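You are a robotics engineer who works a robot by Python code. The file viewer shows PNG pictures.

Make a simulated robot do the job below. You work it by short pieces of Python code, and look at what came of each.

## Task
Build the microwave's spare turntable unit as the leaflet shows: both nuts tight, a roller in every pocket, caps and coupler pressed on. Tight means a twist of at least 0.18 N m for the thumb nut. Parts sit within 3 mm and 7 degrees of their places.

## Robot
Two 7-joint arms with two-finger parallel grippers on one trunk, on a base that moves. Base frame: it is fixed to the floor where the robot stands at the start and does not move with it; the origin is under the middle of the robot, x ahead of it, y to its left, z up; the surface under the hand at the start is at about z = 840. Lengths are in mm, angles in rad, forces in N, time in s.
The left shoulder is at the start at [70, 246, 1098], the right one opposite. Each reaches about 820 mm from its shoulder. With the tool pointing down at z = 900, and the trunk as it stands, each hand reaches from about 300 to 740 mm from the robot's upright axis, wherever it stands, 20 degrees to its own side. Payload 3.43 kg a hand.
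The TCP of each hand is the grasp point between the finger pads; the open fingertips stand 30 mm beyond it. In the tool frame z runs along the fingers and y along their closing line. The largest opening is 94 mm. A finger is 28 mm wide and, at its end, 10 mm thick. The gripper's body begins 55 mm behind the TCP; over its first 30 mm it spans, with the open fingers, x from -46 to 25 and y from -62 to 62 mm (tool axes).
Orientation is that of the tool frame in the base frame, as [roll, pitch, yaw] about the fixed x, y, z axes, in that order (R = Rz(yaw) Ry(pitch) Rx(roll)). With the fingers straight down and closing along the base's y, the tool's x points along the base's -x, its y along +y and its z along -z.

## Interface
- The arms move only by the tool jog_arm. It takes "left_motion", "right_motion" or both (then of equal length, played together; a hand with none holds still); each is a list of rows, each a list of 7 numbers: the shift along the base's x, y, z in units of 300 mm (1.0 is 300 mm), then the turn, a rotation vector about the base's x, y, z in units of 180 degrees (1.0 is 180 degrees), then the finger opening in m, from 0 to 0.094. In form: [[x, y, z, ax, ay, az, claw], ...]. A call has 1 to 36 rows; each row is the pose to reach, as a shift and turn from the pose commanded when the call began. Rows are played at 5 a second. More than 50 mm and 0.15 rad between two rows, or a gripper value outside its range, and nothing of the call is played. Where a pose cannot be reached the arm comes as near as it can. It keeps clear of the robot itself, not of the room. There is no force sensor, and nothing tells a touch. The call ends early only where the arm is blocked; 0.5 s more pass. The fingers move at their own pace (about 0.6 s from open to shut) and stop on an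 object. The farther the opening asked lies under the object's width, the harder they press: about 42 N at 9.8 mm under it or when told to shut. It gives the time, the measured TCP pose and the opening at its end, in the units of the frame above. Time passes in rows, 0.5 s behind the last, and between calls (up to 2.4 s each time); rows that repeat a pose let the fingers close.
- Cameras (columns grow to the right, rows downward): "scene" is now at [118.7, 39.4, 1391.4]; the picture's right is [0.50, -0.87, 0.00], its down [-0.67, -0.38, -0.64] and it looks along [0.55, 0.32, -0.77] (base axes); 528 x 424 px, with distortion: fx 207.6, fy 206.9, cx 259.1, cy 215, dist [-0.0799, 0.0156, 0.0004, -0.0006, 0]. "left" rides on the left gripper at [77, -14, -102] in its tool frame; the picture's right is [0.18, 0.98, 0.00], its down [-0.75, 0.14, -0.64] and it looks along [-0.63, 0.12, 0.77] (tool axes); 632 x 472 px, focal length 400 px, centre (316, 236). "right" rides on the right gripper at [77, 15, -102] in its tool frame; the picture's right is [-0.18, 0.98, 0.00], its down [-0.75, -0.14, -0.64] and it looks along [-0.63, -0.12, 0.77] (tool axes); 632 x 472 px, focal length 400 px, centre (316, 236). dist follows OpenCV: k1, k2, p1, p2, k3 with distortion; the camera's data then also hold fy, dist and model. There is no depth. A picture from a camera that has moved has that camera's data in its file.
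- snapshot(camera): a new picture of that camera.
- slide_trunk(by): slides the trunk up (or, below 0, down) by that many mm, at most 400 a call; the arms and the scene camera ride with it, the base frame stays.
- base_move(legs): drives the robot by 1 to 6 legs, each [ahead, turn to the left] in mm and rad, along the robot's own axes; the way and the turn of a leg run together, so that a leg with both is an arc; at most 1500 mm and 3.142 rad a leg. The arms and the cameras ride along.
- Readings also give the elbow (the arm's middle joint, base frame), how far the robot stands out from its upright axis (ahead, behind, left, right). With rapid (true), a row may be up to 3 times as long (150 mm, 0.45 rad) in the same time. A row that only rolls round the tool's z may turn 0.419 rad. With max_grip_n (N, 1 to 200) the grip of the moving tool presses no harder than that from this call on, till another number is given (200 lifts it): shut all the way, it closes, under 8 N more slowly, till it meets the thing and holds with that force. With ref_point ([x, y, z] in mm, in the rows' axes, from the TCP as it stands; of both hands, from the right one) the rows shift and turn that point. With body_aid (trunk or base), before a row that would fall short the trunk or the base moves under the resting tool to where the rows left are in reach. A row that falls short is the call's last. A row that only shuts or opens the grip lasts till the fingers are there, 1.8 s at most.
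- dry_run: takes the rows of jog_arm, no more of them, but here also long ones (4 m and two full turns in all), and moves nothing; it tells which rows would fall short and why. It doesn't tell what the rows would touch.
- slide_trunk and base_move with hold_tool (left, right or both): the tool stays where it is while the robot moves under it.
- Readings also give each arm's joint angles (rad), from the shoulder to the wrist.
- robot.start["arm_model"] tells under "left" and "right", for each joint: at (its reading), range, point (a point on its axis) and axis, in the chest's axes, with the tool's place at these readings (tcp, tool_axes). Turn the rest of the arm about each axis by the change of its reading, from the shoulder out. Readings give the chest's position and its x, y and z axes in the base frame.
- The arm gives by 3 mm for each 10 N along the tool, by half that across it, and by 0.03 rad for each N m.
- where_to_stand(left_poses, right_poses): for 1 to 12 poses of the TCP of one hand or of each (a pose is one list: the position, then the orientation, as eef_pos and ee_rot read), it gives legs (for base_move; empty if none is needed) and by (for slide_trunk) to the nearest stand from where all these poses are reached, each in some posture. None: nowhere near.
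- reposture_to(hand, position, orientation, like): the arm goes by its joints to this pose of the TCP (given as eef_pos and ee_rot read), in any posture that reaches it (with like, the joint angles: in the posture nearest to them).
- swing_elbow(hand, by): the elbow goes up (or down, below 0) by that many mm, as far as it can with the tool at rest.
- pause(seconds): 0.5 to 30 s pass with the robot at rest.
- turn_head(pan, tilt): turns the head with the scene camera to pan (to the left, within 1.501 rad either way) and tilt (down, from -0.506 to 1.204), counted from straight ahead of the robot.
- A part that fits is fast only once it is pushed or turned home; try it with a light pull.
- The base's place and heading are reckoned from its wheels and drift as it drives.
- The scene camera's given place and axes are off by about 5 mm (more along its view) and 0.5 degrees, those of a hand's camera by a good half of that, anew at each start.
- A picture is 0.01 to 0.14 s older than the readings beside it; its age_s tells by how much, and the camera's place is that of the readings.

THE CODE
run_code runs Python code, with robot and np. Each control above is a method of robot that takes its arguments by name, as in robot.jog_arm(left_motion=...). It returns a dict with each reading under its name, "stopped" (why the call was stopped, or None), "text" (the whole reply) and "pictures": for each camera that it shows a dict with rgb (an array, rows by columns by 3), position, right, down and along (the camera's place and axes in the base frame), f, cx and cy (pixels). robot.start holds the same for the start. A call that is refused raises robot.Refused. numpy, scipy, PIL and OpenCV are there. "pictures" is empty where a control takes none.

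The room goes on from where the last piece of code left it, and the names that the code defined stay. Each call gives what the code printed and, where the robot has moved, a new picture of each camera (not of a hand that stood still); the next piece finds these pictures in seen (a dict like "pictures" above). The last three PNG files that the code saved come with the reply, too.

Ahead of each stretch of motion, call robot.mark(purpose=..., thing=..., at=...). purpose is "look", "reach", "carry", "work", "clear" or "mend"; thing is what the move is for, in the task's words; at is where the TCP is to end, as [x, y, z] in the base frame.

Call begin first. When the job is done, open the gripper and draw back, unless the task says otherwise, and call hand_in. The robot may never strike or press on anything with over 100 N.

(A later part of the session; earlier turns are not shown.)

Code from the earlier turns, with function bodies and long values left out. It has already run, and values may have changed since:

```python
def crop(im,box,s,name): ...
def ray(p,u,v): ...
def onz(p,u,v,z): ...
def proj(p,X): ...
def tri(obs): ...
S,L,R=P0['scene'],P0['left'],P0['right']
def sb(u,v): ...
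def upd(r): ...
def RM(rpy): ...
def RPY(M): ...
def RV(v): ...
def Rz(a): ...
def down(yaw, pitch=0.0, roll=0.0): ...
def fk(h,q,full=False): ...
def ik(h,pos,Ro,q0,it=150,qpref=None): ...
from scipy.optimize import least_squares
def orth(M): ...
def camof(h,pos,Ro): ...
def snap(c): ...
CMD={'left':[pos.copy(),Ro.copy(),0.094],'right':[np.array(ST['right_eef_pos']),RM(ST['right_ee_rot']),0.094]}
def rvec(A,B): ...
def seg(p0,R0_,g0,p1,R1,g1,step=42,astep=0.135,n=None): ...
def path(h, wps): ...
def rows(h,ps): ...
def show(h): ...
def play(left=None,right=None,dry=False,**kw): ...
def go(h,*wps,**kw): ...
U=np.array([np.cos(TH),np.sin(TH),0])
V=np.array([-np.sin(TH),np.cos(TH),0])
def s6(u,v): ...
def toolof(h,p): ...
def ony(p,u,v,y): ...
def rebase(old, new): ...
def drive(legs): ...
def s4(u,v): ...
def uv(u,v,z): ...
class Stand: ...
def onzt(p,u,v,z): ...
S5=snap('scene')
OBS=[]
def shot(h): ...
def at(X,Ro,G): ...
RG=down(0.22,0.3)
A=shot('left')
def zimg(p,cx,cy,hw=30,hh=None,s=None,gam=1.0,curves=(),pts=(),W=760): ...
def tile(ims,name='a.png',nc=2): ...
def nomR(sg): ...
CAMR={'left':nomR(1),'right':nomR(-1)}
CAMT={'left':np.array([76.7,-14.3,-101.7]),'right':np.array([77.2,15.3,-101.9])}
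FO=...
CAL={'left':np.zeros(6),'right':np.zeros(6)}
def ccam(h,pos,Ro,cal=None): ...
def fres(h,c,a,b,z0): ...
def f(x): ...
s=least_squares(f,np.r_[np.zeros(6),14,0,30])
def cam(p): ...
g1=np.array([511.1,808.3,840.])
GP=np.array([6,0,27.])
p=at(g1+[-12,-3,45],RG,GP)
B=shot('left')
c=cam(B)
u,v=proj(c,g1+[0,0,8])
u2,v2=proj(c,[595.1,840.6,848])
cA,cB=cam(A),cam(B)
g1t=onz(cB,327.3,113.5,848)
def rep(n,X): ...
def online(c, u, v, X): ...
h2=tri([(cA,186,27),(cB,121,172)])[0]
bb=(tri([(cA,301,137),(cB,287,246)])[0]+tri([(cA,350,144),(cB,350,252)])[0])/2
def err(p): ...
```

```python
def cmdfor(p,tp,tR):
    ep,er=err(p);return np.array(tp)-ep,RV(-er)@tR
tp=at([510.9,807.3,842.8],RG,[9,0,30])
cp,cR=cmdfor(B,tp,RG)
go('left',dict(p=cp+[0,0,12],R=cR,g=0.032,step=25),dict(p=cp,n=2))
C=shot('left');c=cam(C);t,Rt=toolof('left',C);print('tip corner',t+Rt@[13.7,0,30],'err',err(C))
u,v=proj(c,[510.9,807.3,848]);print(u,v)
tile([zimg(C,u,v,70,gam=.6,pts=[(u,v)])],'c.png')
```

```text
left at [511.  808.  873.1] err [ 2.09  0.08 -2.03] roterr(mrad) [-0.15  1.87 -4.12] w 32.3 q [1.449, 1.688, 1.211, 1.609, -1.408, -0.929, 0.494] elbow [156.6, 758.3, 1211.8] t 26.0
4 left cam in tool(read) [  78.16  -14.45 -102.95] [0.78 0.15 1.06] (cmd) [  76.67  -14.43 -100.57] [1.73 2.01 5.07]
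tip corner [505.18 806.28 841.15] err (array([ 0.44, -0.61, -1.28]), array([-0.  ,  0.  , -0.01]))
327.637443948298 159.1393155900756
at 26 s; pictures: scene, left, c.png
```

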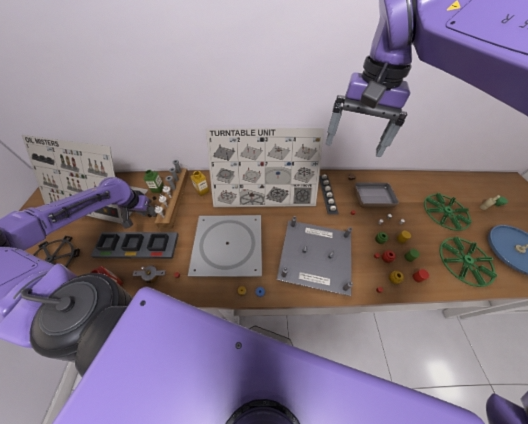

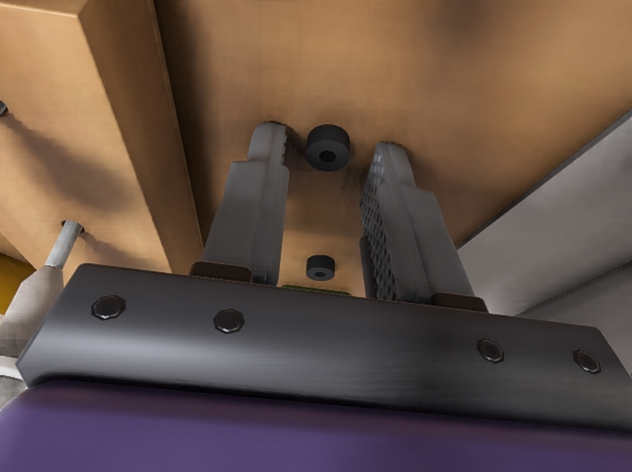

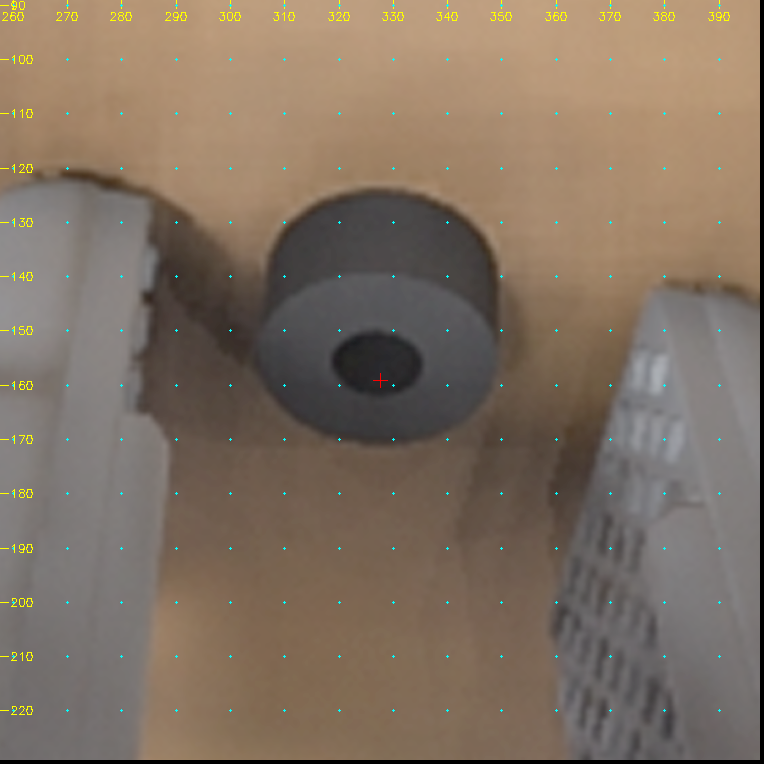

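```python
def fold(h,obs):
    ep=np.mean([err(p)[0] for p in obs]+[p['rp']-p['cp'] for p in obs],0)
    er=np.mean([p['cR'].T@err(p)[1] for p in obs]+[p['cR'].T@rvec(p['rR'],p['cR']) for p in obs],0)
    print('fold',h,ep,er*1000)
    for p in obs: p['cp']=p['cp']+ep;p['cR']=p['cR']@RV(er)
    CMD[h][0]=CMD[h][0]+ep;CMD[h][1]=CMD[h][1]@RV(er)
fold('left',[OBS[0],A,B,C])
def cam(p): return ccam(p['h'],p['cp'],p['cR'])
cA,cB,cC=cam(A),cam(B),cam(C)
print(tri([(cA,328.4,113.7),(cB,322.2,229.8),(cC,319.8,273.5)]))
print(tri([(cB,327.3,113.5),(cC,327.1,156)]))
print(onz(cB,327.3,113.5,848),onz(cC,327.1,156,848),onz(cA,328.4,113.7,848),onz(cB,322.2,229.8,848))
print('tip',CMD['left'][0]+CMD['left'][1]@[13.7,0,30])
tile([zimg(C,320,268,20,gam=.6)],'c.png')
```

```text
fold left [ 1.44 -0.71 -1.21] [ 2.42 -0.49  5.75]
(array([594.71, 840.17, 847.9 ]), [0.39, 0.27, 0.63])
(array([511.22, 806.94, 847.28]), [0.3, 0.3])
[510.51 807.   848.  ] [510.68 806.41 848.  ] [594.43 840.48 848.  ] [594.74 840.42 848.  ]
tip [506.27 806.18 841.2 ]
at 26 s; pictures: c.png
```

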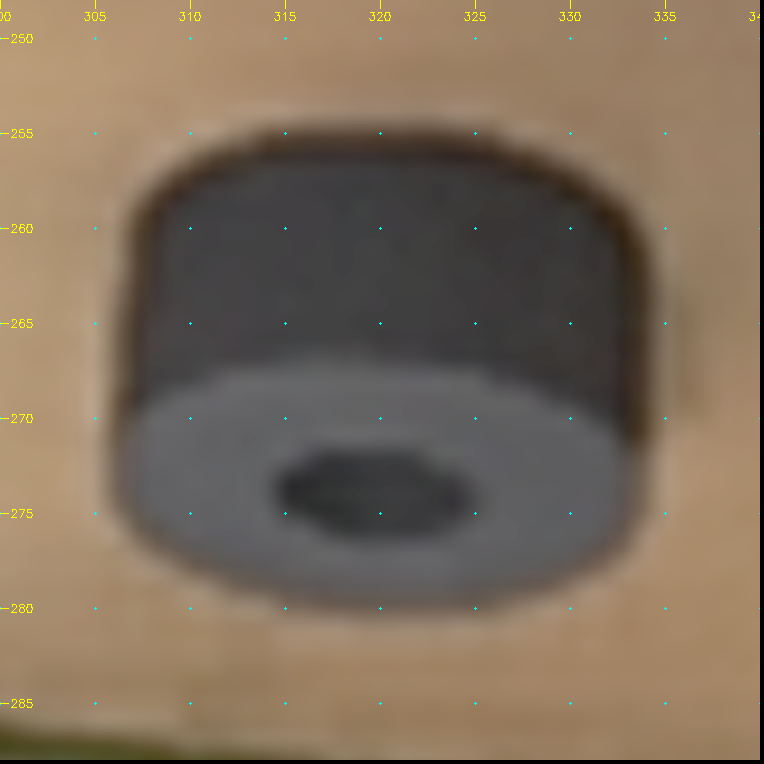

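```python
def grip(h,g,n=None,reps=1):
    kw={} if n is None else dict(max_grip_n=n)
    return play(**{h:[(CMD[h][0],CMD[h][1],g)]*reps},**kw)
grip('left',0.0,20)
D=shot('left')
tile([zimg(D,327,150,50,gam=.6)],'c.png')
print(onz(L,76,127,844),onz(S5,305,251,844),onz(S5,331,257,844))
```

```text
left at [510.8 807.9 873.2] err [ 0.44  0.69 -0.71] roterr(mrad) [0.34 2.5  4.09] w 15.1 q [1.449, 1.688, 1.21, 1.609, -1.407, -0.929, 0.494] elbow [156.6, 758.3, 1211.8] t 27.4
5 left cam in tool(read) [  78.08  -14.16 -102.93] [1.6  0.67 2.86] (cmd) [  77.43  -14.08 -102.23] [-0.44  3.02 -0.79]
[528.79 179.7  844.  ] [537.05 182.41 844.  ] [539.8  91.4 844. ]
at 27 s; pictures: scene, left, c.png
```

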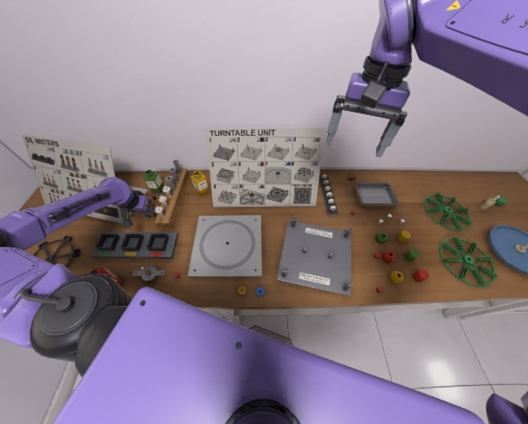

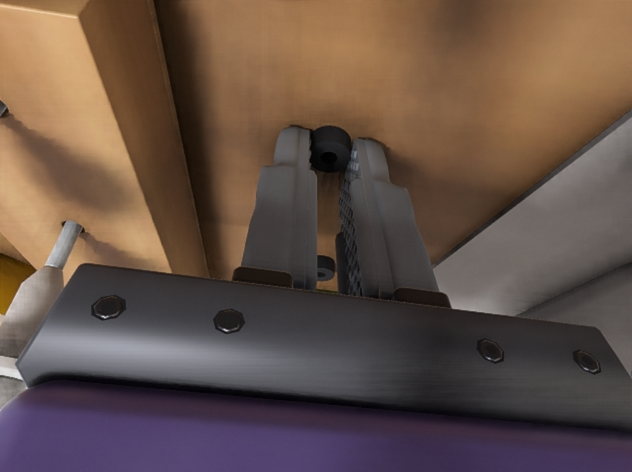

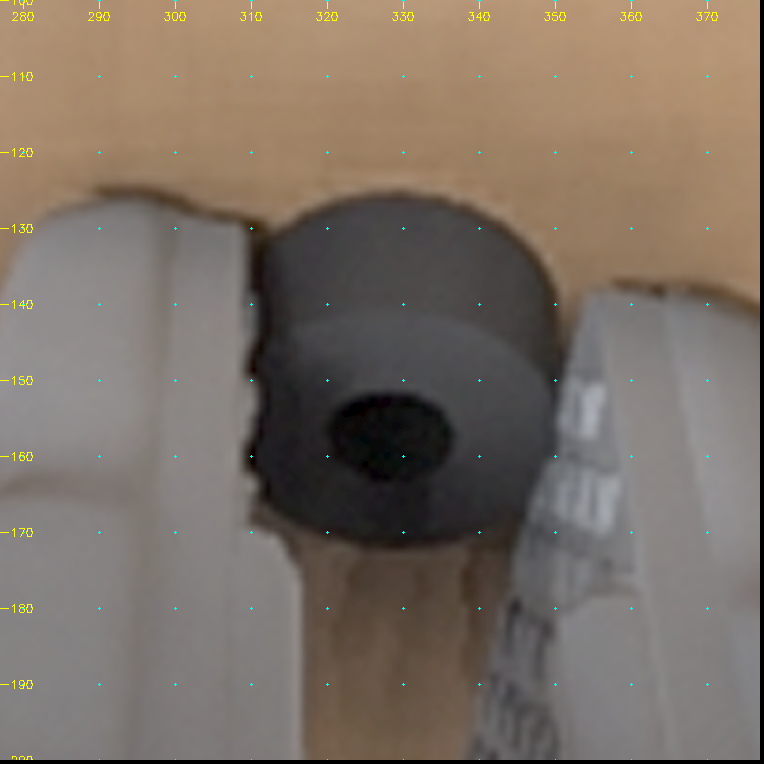

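```python
def flow(h,wps,r=60,step=46,astep=0.14,ease=True,start=None):
    p,Rr,g=start or CMD[h];K=[(np.array(p,float),Rr,g)]
    for w in wps:
        p=np.array(w.get('p',p),float);Rr=w.get('R',Rr);g=w.get('g',g);K.append((p,Rr,g))
    def mix(a,b,t): return (a[0]+(b[0]-a[0])*t,RV(rvec(b[1],a[1])*t)@a[1],a[2]+(b[2]-a[2])*t)
    dense=[K[0]];cur=K[0]
    for i in range(1,len(K)):
        if i<len(K)-1:
            ri=wps[i-1].get('r',r)
            l0=max(np.linalg.norm(K[i][0]-K[i-1][0]),1e-6);l1=max(np.linalg.norm(K[i+1][0]-K[i][0]),1e-6)
            a=mix(K[i],K[i-1],min(.5,ri/l0));b=mix(K[i],K[i+1],min(.5,ri/l1))
            dense+=[mix(cur,a,t) for t in np.linspace(0,1,31)[1:]]
            dense+=[mix(mix(a,K[i],t),mix(K[i],b,t),t) for t in np.linspace(0,1,21)[1:]];cur=b
        else: dense+=[mix(cur,K[i],t) for t in np.linspace(0,1,31)[1:]]
    s=np.r_[0,np.cumsum([max(np.linalg.norm(b[0]-a[0])/step,np.linalg.norm(rvec(b[1],a[1]))/astep,1e-6) for a,b in zip(dense,dense[1:])])]
    tot=s[-1]
    if ease and tot>1.5:
        n=int(np.ceil(tot+1.2));w=np.ones(n);w[0]=.5;w[-1]=.3
    else: n=max(1,int(np.ceil(tot)));w=np.ones(n)
    out=[]
    for x in np.cumsum(w)/w.sum()*tot:
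        i=min(max(np.searchsorted(s,x),1),len(s)-1);out.append(mix(dense[i-1],dense[i],min(1,(x-s[i-1])/(s[i]-s[i-1]))))
    out[-1]=K[-1];return out
def fl(h,*wps,r=60,step=46,astep=0.14,**kw): return play(**{h:flow(h,wps,r,step,astep)},**kw)
def intool(p,X): return p['cR'].T@(np.array(X)-p['cp'])
HG=intool(D,onz(cam(D),328.4,157.5,848));print('grommet top in tool',HG)
sb_=onz(L,76,127,845);print(online(L,56,144,sb_),online(L,70,132,sb_))
RS=down(-0.3,0.3);dS=Rz(-0.3)[:,0]
studL=np.array([531,181,885.])
p0=CMD['left'][0]
robot.mark(purpose='carry',thing='grommet',at=at(studL,RS,HG).tolist())
fl('left',dict(p=p0+[-12,-3,165]),dict(p=[500,380,1040],R=down(-0.2,0.25)),dict(p=at(studL-dS*45+[0,0,85],down(-0.3,0.15),HG),R=down(-0.3,0.15)),r=50)
E=shot('left');c=cam(E);u,v=proj(c,studL);print(u,v)
tile([zimg(E,u,v-15,50),zimg(E,327,150,50,gam=.6)],'c.png')
```

```text
grommet top in tool [ 6.94 -0.16 24.98]
[527.5  179.49 882.67] [527.95 179.96 856.8 ]
left at [491.7 192.1 995.9] err [ 0.66 -1.43  0.16] roterr(mrad) [ 1.62 -6.78  1.95] w 15.0 q [1.494, 0.389, 1.553, 1.901, -1.229, -1.822, 1.852] elbow [437.0, 536.6, 1190.6] t 31.7
6 left cam in tool(read) [  77.57  -13.46 -102.34] [ 0.53  3.71 -0.47] (cmd) [  77.1   -15.14 -101.83] [-3.28 -2.29 -1.87]
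313.7911780989091 128.71895313667028
at 32 s; pictures: scene, left, c.png
```

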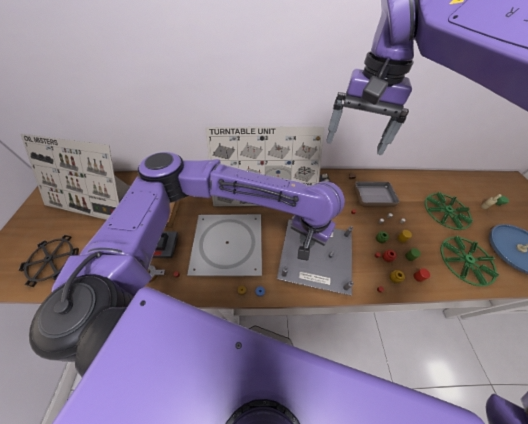

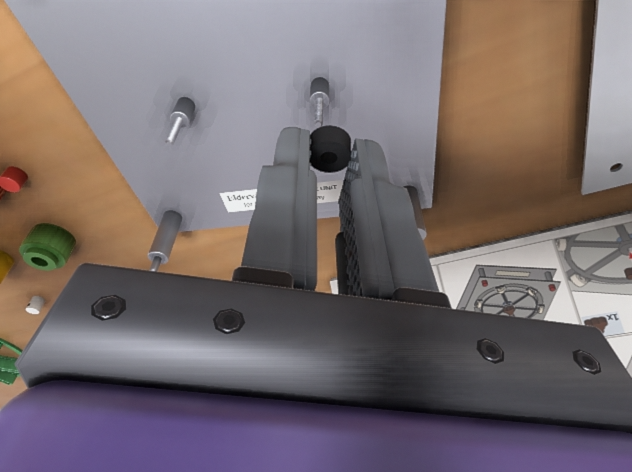

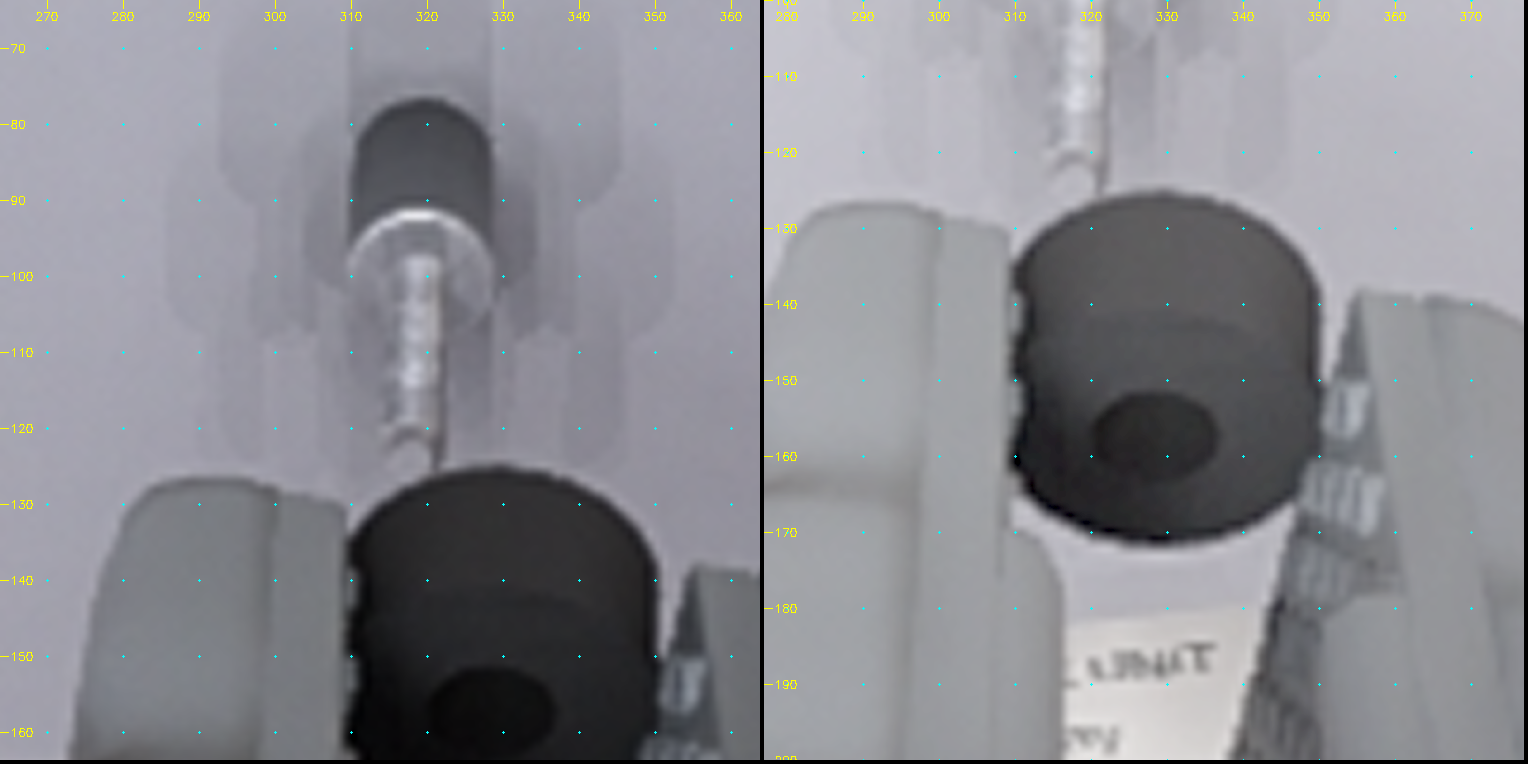

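```python
cE=cam(E)
def circ(X,r,n=60,ax=(0,0,1)):
    ax=np.array(ax,float);ax/=np.linalg.norm(ax);e1=np.cross(ax,[1,0,0]) if abs(ax[0])<.9 else np.cross(ax,[0,1,0]);e1/=np.linalg.norm(e1);e2=np.cross(ax,e1)
    t=np.linspace(0,2*np.pi,n);return np.array(X)+r*(np.outer(np.cos(t),e1)+np.outer(np.sin(t),e2))
for z in(843,845):
    f0=onz(cE,319.3,76.7,z);ft=online(cE,319,91.3,f0);rr=np.linalg.norm(onz(cE,309.7,100,ft[2])-onz(cE,328.6,100,ft[2]))/2
    ctr=onz(cE,319.1,99.8,ft[2]);print(z,f0,ft,rr,ctr,online(cE,317.8,124,ctr))
tile([zimg(E,178,120,35),zimg(E,165,240,40)],'c.png')
```

```text
843 [520.87 184.42 843.  ] [520.9  184.65 861.18] 5.804052302398614 [526.46 184.08 861.18] [526.44 183.95 887.61]
845 [519.87 184.58 845.  ] [519.91 184.81 863.03] 5.756375717119333 [525.42 184.24 863.03] [525.4  184.11 889.24]
at 32 s; pictures: c.png
```

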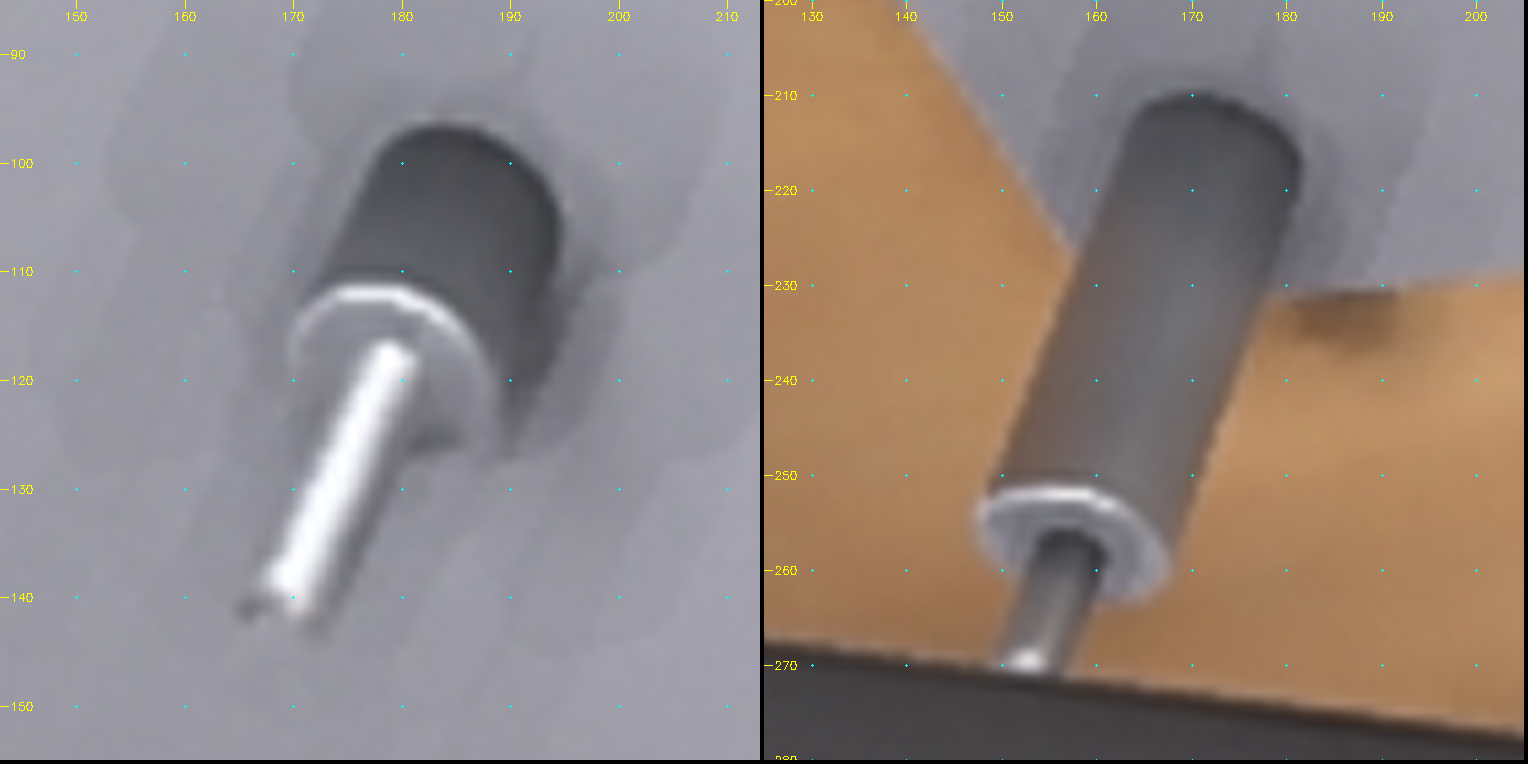

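```python
fl('left',dict(p=at([524,184.5,916],RS,HG),R=RS),step=35)
F=shot('left');cF=cam(F)
tile([zimg(F,322,95,45),zimg(F,145,125,45)],'c.png')
```

```text
left at [523.7 185.2 941.4] err [ 0.37  0.32 -0.51] roterr(mrad) [ 2.69 -2.92  3.47] w 15.0 q [1.379, 0.377, 1.499, 1.843, -1.567, -1.67, 1.785] elbow [426.6, 532.7, 1159.9] t 33.1
7 left cam in tool(read) [  77.32  -15.33 -102.8 ] [ 0.04  3.04 -0.36] (cmd) [  77.39  -15.53 -102.01] [-4.26  1.04 -2.67]
at 33 s; pictures: scene, left, c.png
```

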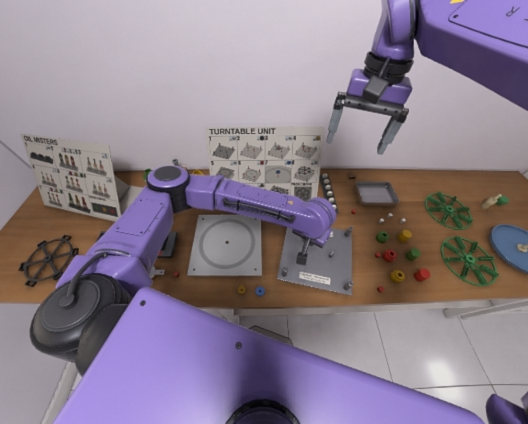

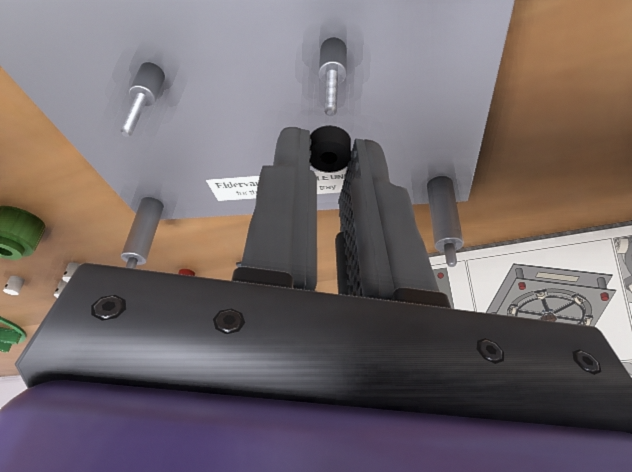

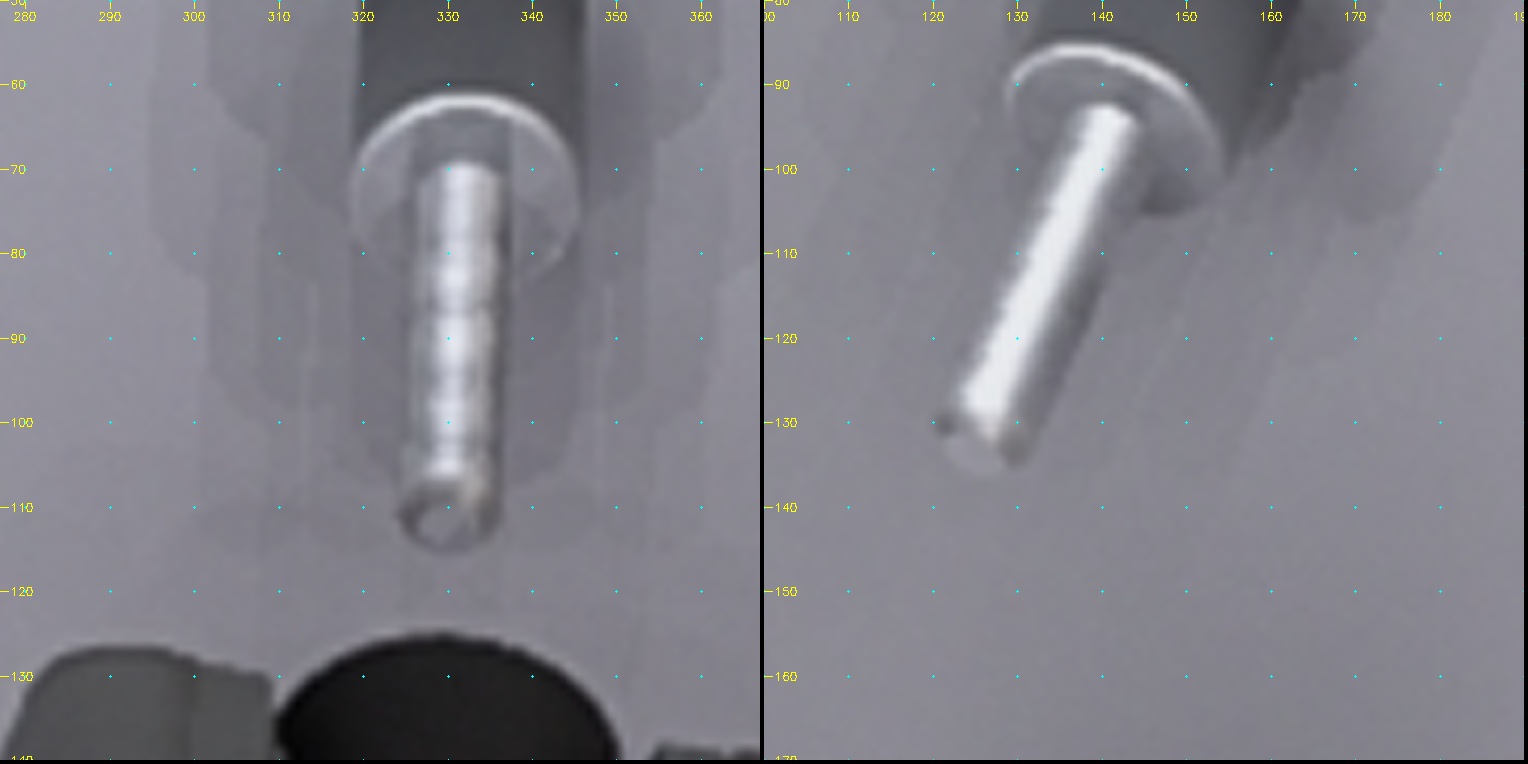

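```python
tile([zimg(E,232,202,22,W=380),zimg(E,428,205,22,W=380),zimg(E,600,178,25,W=380),zimg(E,318,90,22,W=380),
      zimg(F,215,190,22,W=380),zimg(F,462,195,22,W=380),zimg(F,450,252,22,W=380),zimg(F,333,55,22,W=380),
      zimg(E,555,240,22,W=380),zimg(E,475,270,22,W=380),zimg(F,612,240,22,W=380),zimg(F,515,270,22,W=380)],'a.png',4)
tile([zimg(F,147,80,25,W=500),zimg(F,140,225,40,W=500),zimg(F,443,195,25,W=500),zimg(L,68,135,25,W=500),zimg(L,103,30,30,W=500),zimg(L,20,192,25,W=500)],'b.png',3)
```

```text
at 33 s; pictures: a.png, b.png
```

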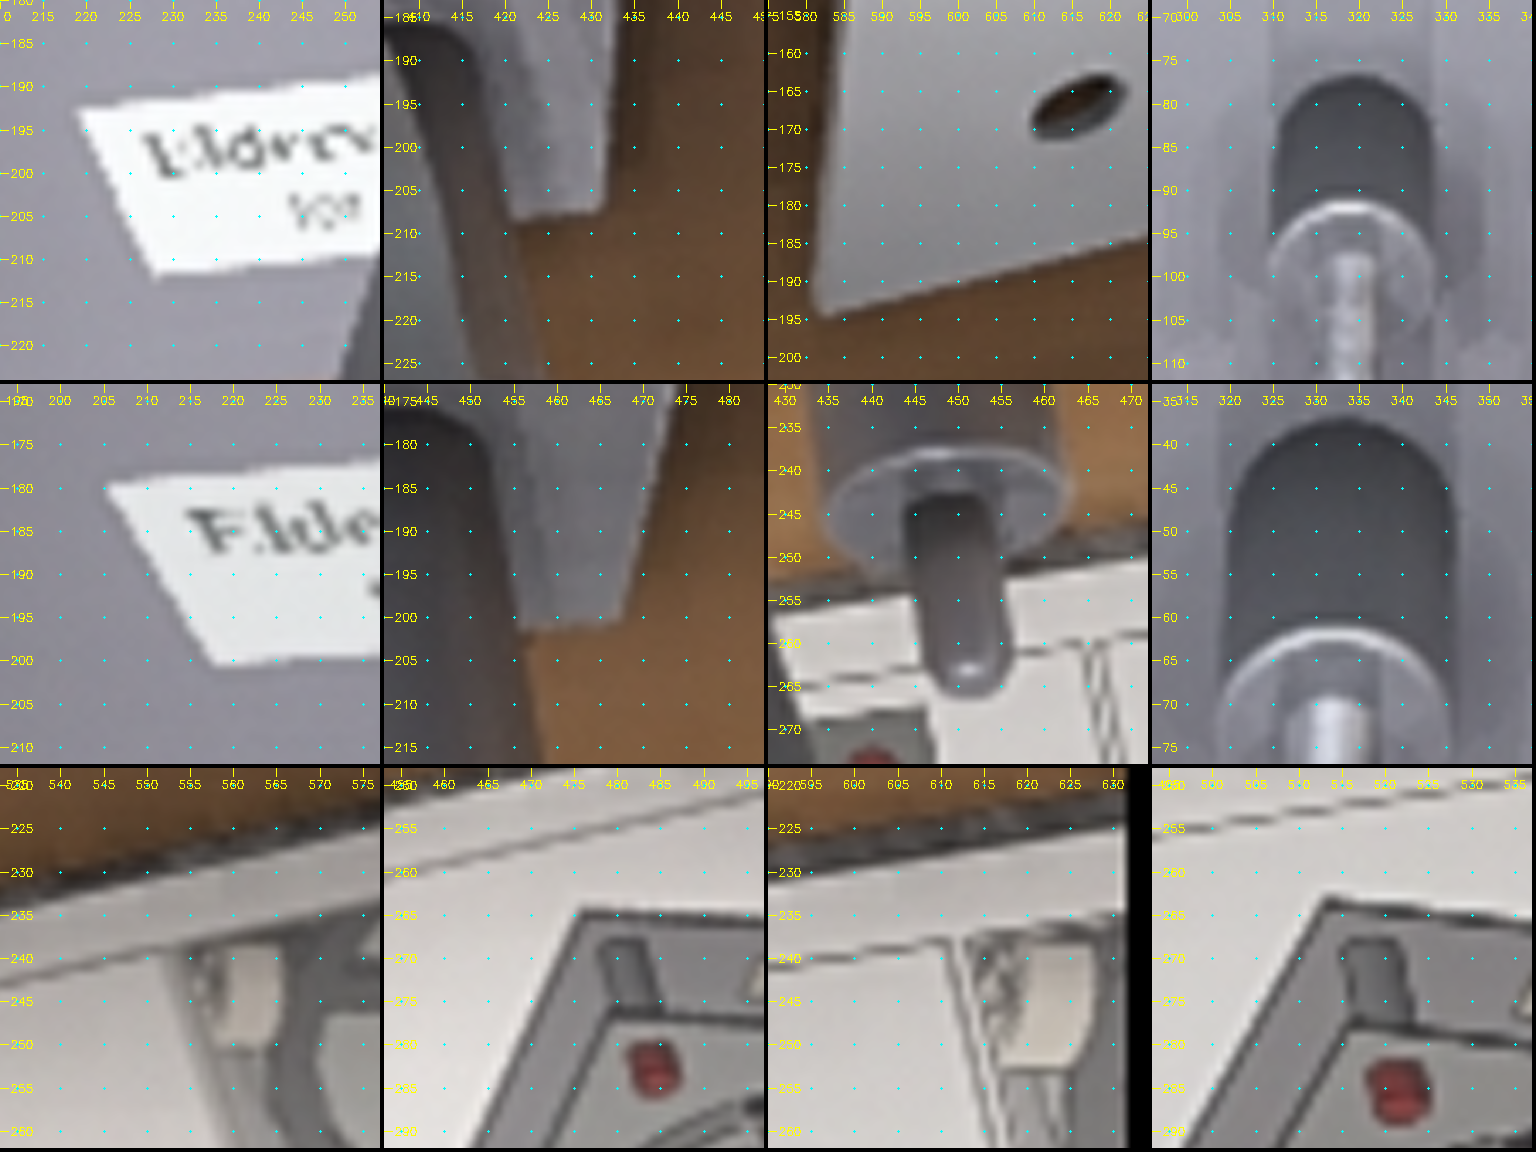

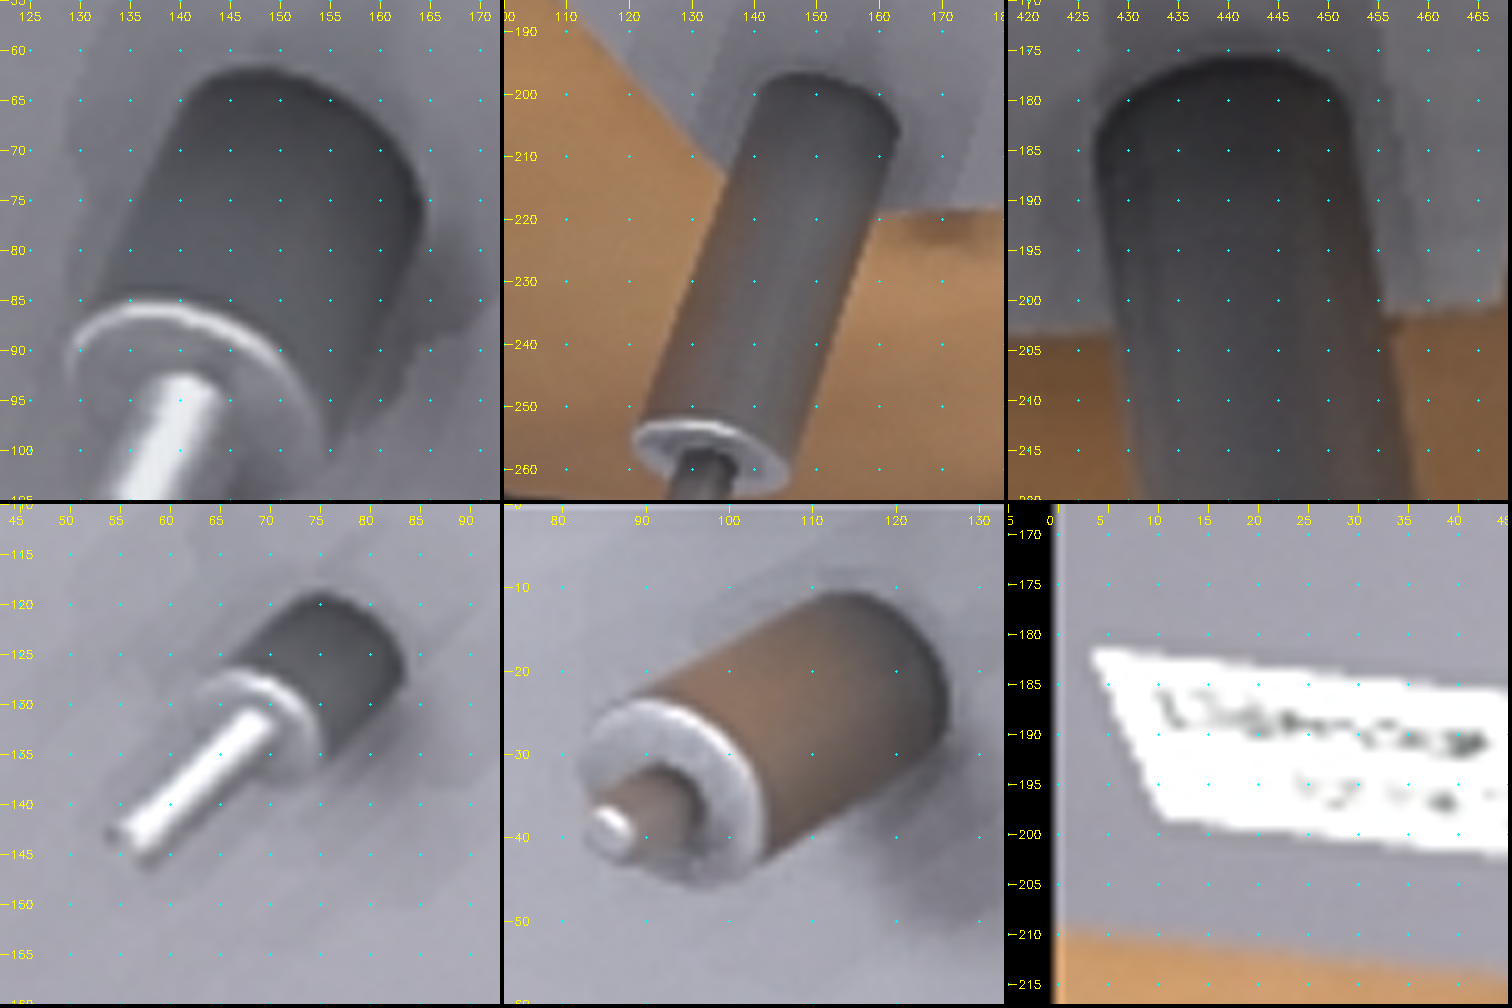

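```python
def pose0(p):
    # best single guess of the tool pose: mostly the command, a little of both readings
    t,Rt=toolof(p['h'],p)
    return p['cp']+.2*(t-p['cp'])+.2*(p['rp']-p['cp']),RV(.3*rvec(Rt,p['cR'])+.3*rvec(p['rR'],p['cR']))@p['cR']
def cam(p):
    t,Rt=p['fit'] if 'fit' in p else pose0(p)
    return ccam(p['h'],t,Rt)
def intool(p,X):
    t,Rt=p['fit'] if 'fit' in p else pose0(p)
    return Rt.T@(np.array(X)-t)
L['h']='left';L['cp']=L['rp']=np.array(robot.start['left_eef_pos']);L['cR']=L['rR']=RM(robot.start['left_ee_rot']);L['old']=True
BM=dict(cx=527,cy=139,psi=0.03,zb=846,s=45,P=100,H=120,zs=864,zt=890,zp=896,zq=910,lax=80,lay=-50,lbx=102)
def bpt(m,n):
    M=Rz(m['psi']);o=np.array([m['cx'],m['cy'],0])
    sx={'F':1,'N':-1};sy={'L':1,'R':-1}
    if n=='labA':v=[m['lax'],m['lay'],m['zb']]
    elif n=='labB':v=[m['lbx'],m['lay'],m['zb']]
    elif n[0]=='s':v=[0,sy[n[1]]*m['s'],{'0':m['zb'],'1':m['zs'],'2':m['zt']}[n[2]]]
    elif n[0]=='p':v=[sx[n[1]]*m['P'],sy[n[2]]*m['P'],{'0':m['zb'],'1':m['zp'],'2':m['zq']}[n[3]]]
    elif n[0]=='c':v=[sx[n[1]]*m['H'],sy[n[2]]*m['H'],m['zb']]
    return o+M@np.array(v,float)
FT={}
def feat(p,**k): FT.setdefault(id(p),[p,{}])[1].update(k)
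feat(E,labA=(218.7,192.5),labB=(227.7,212.3),cFL=(431.5,207.2),_plc=(581.5,194.8),_plh=(615.8,167.1),sL0=(319.4,85),sL1=(319.1,100),sL2=(317.8,124),sR1=(179.3,119.2),sR2=(168.3,142),pFR1=(157.6,257.3),pFR0=(172.2,216),_lm=(476,264.5),_lr=(484.5,283))
feat(F,labA=(205.2,179.5),labB=(218,200.7),cFL=(467.3,200.6),pFL1=(449,244.7),pFL2=(451.3,263.8),pFL0=(439.4,183.3),pFR1=(133.2,258),sL0=(333.3,48.5),sL1=(332.1,73.5),sL2=(329.7,111.7),sR1=(141.8,95),sR2=(125.6,133),_lm=(513,263.7),_lr=(521.6,285.4))
feat(L,labA=(3.3,181.4),labB=(10.5,198.7),sL1=(68.3,132.7),sL2=(55.3,144.7),pNL1=(93,34.6),pNL2=(85.6,39.6),_plh=(271.3,221.3),_plc=(258,236))
feat(A,_g2=(328.4,113.7),_h2=(186,27),_h3=(197,99));feat(B,_g2=(322.2,229.8),_g1=(327.3,113.5),_h2=(121,172),_h3=(149,237));feat(C,_g2=(319.7,274),_g1=(327.1,156))
FO['left']+=[(15.1,1,-1,309.3,129.8),(15.1,1,1,354.8,138),(32.3,1,-1,285.5,125.5),(32.3,1,1,377.7,142.2)]
FP={}
def bundle(verbose=True,fix={}):
    pics=[v for v in FT.values()];bk=list(BM)
    free=sorted({n for p,d in pics for n in d if n[0]=='_'})
    for n in free:
        if n not in FP:
            ob=[(cam(p),*d[n]) for p,d in pics if n in d]
            FP[n]=tri(ob)[0] if len(ob)>1 else onz(*ob[0],850)
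    P0_=[pose0(p) for p,d in pics];hs=[h for h in('left','right') if h in FO]
    x0=np.r_[CAL['left'],CAL['right'],13.7,1,30,[BM[k] for k in bk],np.zeros(6*len(pics)),np.ravel([FP[n] for n in free])]
    def un(x):
        i=15+len(bk);j=i+6*len(pics)
        return {'left':x[:6],'right':x[6:12]},x[12:15],dict(zip(bk,x[15:i])),x[i:j].reshape(-1,6),dict(zip(free,x[j:].reshape(-1,3)))
    def f(x,det=False):
        cal,fg,m,dp,fp=un(x);r=[];dd=[]
        for h in cal: r+=[cal[h][:3]/3,cal[h][3:]/5]
        for h in hs: r.append(fres(h,cal[h],*fg)/.5)
        r.append([(fg[0]-14),fg[1],(fg[2]-30)/.5]);r.append([(m[k]-BM[k])/300 for k in bk]);r.append([(m[k]-v)/.05 for k,v in fix.items()])
        r.append(np.ravel([(fp[n]-FP[n])/300 for n in free]))
        for (p,d),(t,Rt),e in zip(pics,P0_,dp):
            c=ccam(p['h'],t+e[:3],RV(e[3:]/1000)@Rt,cal[p['h']])
            r.append(e/(np.array([8,8,1,3,3,15]) if p.get('old') else np.array([.5,.5,.5,2.2,2.2,2.2])*p.get('loose',1)))
            X=np.array([fp[n] if n[0]=='_' else bpt(m,n) for n in d]);e2=np.atleast_2d(proj(c,X))-np.array(list(d.values()));r.append(e2.ravel()/.5);dd.append(dict(zip(d,np.round(e2,1).tolist())))
        return dd if det else np.concatenate(r)
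    s=least_squares(f,x0,loss='soft_l1',f_scale=2,x_scale='jac');sd=np.sqrt(np.diag(np.linalg.pinv(s.jac.T@s.jac)))
    cal,fg,m,dp,fp=un(s.x);cs,fs,ms,_,fps=un(sd)
    CAL.update(cal);BM.update(m);FP.update(fp)
    for (p,d),(t,Rt),e in zip(pics,P0_,dp): p['fit']=(t+e[:3],RV(e[3:]/1000)@Rt)
    print('cal',cal,fg,'cost %.1f'%s.cost);print({k:'%.3f+-%.2f'%(m[k],ms[k]) for k in bk})
    if verbose:
        for e,d in zip(dp,f(s.x,True)): print(e,{k:v for k,v in d.items() if max(map(abs,v))>.7})
        for n in free: print(n,fp[n],fps[n])
bundle()
for n in('sL2','sR2'):print(n,bpt(BM,n))
```

```text
cal {'left': array([-1.22, -2.96, -0.79,  0.82, -1.4 ,  2.13]), 'right': array([ 0., -0., -0.,  0.,  0., -0.])} [13.66  0.76 30.02] cost 9.8
{'cx': '527.736+-1.26', 'cy': '139.099+-0.74', 'psi': '0.046+-0.00', 'zb': '846.272+-2.00', 's': '44.973+-0.44', 'P': '100.173+-0.97', 'H': '119.947+-1.15', 'zs': '864.452+-1.87', 'zt': '889.439+-1.67', 'zp': '892.322+-1.59', 'zq': '904.943+-1.51', 'lax': '79.812+-0.89', 'lay': '-50.858+-0.57', 'lbx': '102.703+-1.11'}
[ 0.02  0.03 -0.07 -0.24 -0.43  0.02] {}
[-0.02 -0.05  0.07  0.56  0.12  0.07] {}
[-0.72  5.16  0.03  0.12 -0.15 -1.47] {}
[ 0.06  0.01  0.03  0.01 -0.28  0.06] {}
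[-0.06 -0.17 -0.12 -0.24  0.3  -0.41] {}
[-0.01  0.15  0.09  0.14 -0.15  0.32] {}
_g1 [511.85 807.27 846.59] [3.54 1.43 4.15]
_g2 [596.31 840.67 846.98] [1.94 0.87 1.53]
_h2 [547.71 732.5  880.82] [1.67 0.53 1.56]
_h3 [595.97 745.6  880.66] [2.   0.52 1.49]
_lm [708.31 308.93 858.38] [4.83 1.91 3.13]
_lr [718.85 315.3  871.96] [4.83 1.95 2.85]
_plc [627.3  372.01 857.57] [2.07 1.39 2.07]
_plh [601.28 385.   858.61] [1.85 1.46 2.04]
sL2 [525.69 184.03 889.44]
sR2 [529.78  94.17 889.44]
at 33 s; pictures: none, as the robot has not moved
```

```python
FIX=dict(s=45,P=100,H=120)
bundle(True,FIX)
D['fit']=C['fit']
zg=FP['_g2'][2]*.8+FP['_g1'][2]*.2
HG=intool(D,onz(cam(D),328.4,157.5,zg));print(zg,HG)
def held(p,G): t,Rt=p['fit'] if 'fit' in p else pose0(p);return t+Rt@G
print('grommet top now',held(F,HG),'stud',bpt(BM,'sL2'))
```

```text
cal {'left': array([-1.3 , -2.99, -0.83,  0.66, -0.85,  2.05]), 'right': array([-0.,  0., -0., -0., -0.,  0.])} [13.66  0.76 30.02] cost 10.3
{'cx': '527.682+-0.59', 'cy': '139.131+-0.41', 'psi': '0.046+-0.00', 'zb': '846.288+-0.85', 's': '44.989+-0.05', 'P': '100.010+-0.05', 'H': '119.996+-0.05', 'zs': '864.471+-0.80', 'zt': '889.466+-0.77', 'zp': '892.380+-0.83', 'zq': '905.004+-0.84', 'lax': '79.727+-0.41', 'lay': '-50.811+-0.29', 'lbx': '102.595+-0.45'}
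[ 0.02  0.02 -0.04 -0.14 -0.42  0.07] {}
[-0.02 -0.04  0.04  0.43  0.18  0.01] {}
[-0.49  4.87 -0.01  0.34  0.01 -1.31] {}
[ 0.07  0.01  0.03 -0.01 -0.31  0.04] {}
[-0.06 -0.17 -0.12 -0.23  0.3  -0.41] {}
[-0.01  0.16  0.09  0.14 -0.14  0.33] {}
_g1 [511.7  807.21 846.75] [3.52 1.42 4.14]
_g2 [596.19 840.64 847.  ] [1.92 0.87 1.53]
_h2 [547.63 732.51 880.86] [1.66 0.53 1.56]
_h3 [595.88 745.61 880.66] [2.   0.51 1.49]
_lm [708.66 309.13 858.06] [4.42 1.8  2.92]
_lr [719.23 315.5  871.64] [4.4  1.83 2.65]
_plc [626.96 371.88 857.86] [1.33 0.88 1.51]
_plh [600.96 384.85 858.92] [1.21 0.89 1.46]
846.9496048567917 [ 6.25  0.01 26.2 ]
grommet top now [524.89 184.39 914.99] stud [525.62 184.07 889.47]
at 33 s; pictures: none, as the robot has not moved
```

```python
robot.mark(purpose='carry',thing='grommet',at=(CMD['left'][0]+[1,-.4,-42]).tolist())
p=CMD['left'][0]+[1.0,-0.4,0]
go('left',dict(p=p+[0,0,-13],n=2),dict(p=p+[0,0,-24],n=3))
G_=shot('left')
tile([zimg(G_,330,135,55,gam=.6)],'c.png')
print(proj(cam(G_),bpt(BM,'sL1')),proj(cam(G_),bpt(BM,'sR2')))
```

```text
left at [524.1 183.9 917.7] err [-0.23 -0.58 -0.21] roterr(mrad) [ 2.69 -2.92  3.47] w 15.0 q [1.323, 0.368, 1.484, 1.81, -1.641, -1.632, 1.763] elbow [427.6, 530.2, 1144.9] t 34.5
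8 left cam in tool(read) [  76.16  -14.58 -101.7 ] [-1.46  1.13  0.72] (cmd) [  76.43  -15.81 -101.3 ] [-5.77 -0.86 -1.59]
[331.52 107.78] [106.63 172.16]
at 35 s; pictures: scene, left, c.png
```

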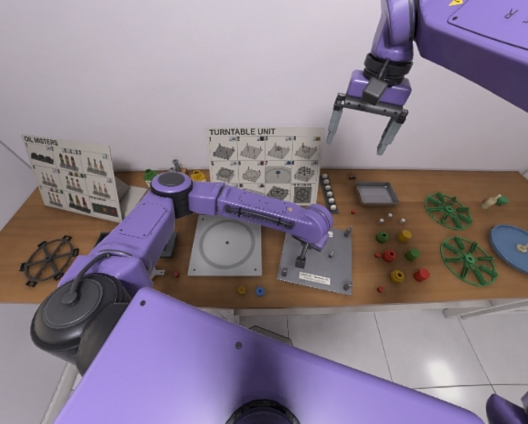

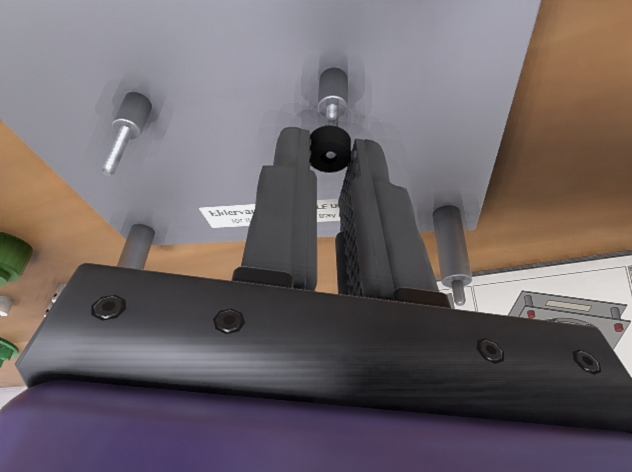

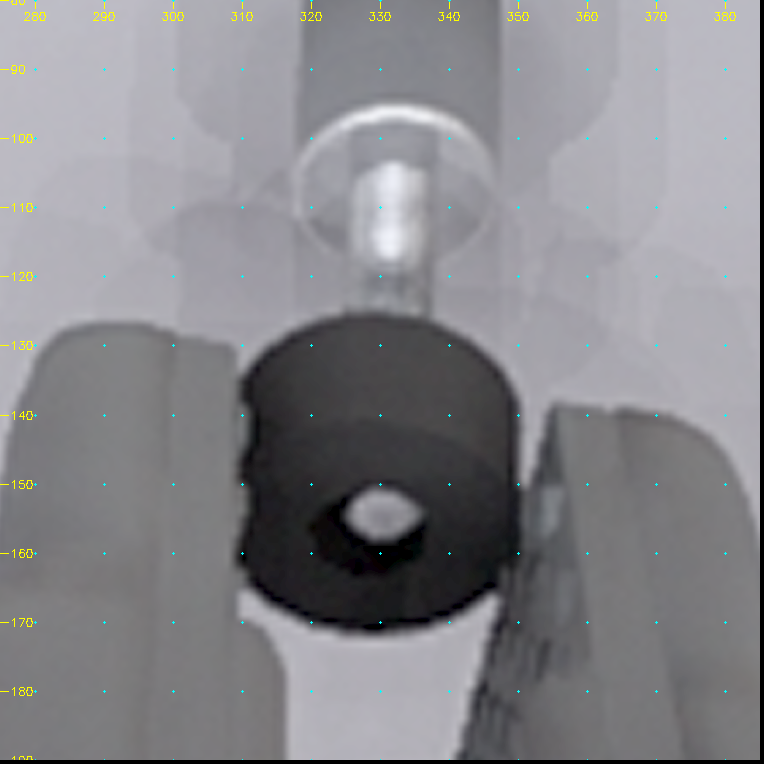

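```python
p=CMD['left'][0]+[0,0.2,0]
go('left',dict(p=p+[0,0,-15],n=2),dict(p=p+[0,0,-19.5],n=2))
H_=shot('left')
robot.mark(purpose='clear',thing='grommet',at=(CMD['left'][0]+[0,0,60]).tolist())
grip('left',0.032)
I_=shot('left')
tile([zimg(H_,330,135,55,gam=.6),zimg(I_,330,135,55,gam=.6,curves=[proj(cam(I_),circ(bpt(BM,'sL1'),7.8)),proj(cam(I_),circ(bpt(BM,'sL1')+[0,0,8],7.8))])],'c.png')
```

```text
left at [523.9 183.3 900.4] err [-0.43 -1.38  1.99] roterr(mrad) [ 2.43 -7.02  4.78] w 15.0 q [1.279, 0.363, 1.473, 1.785, -1.702, -1.6, 1.747] elbow [422.9, 526.2, 1135.3] t 35.8
9 left cam in tool(read) [  76.72  -12.63 -102.84] [0.74 1.18 0.88] (cmd) [  76.7   -14.9  -104.21] [-4.87 -4.81 -2.38]
left at [524.2 182.3 897.8] err [-0.13 -2.38 -0.61] roterr(mrad) [-0.87  2.36  3.94] w 32.1 q [1.276, 0.365, 1.475, 1.782, -1.698, -1.595, 1.74] elbow [420.3, 528.4, 1132.8] t 36.3
10 left cam in tool(read) [  76.83  -13.56 -101.93] [ 1.57  0.17 -1.12] (cmd) [  76.2   -16.16 -101.33] [ 1.86  2.16 -5.33]
at 36 s; pictures: scene, left, c.png
```

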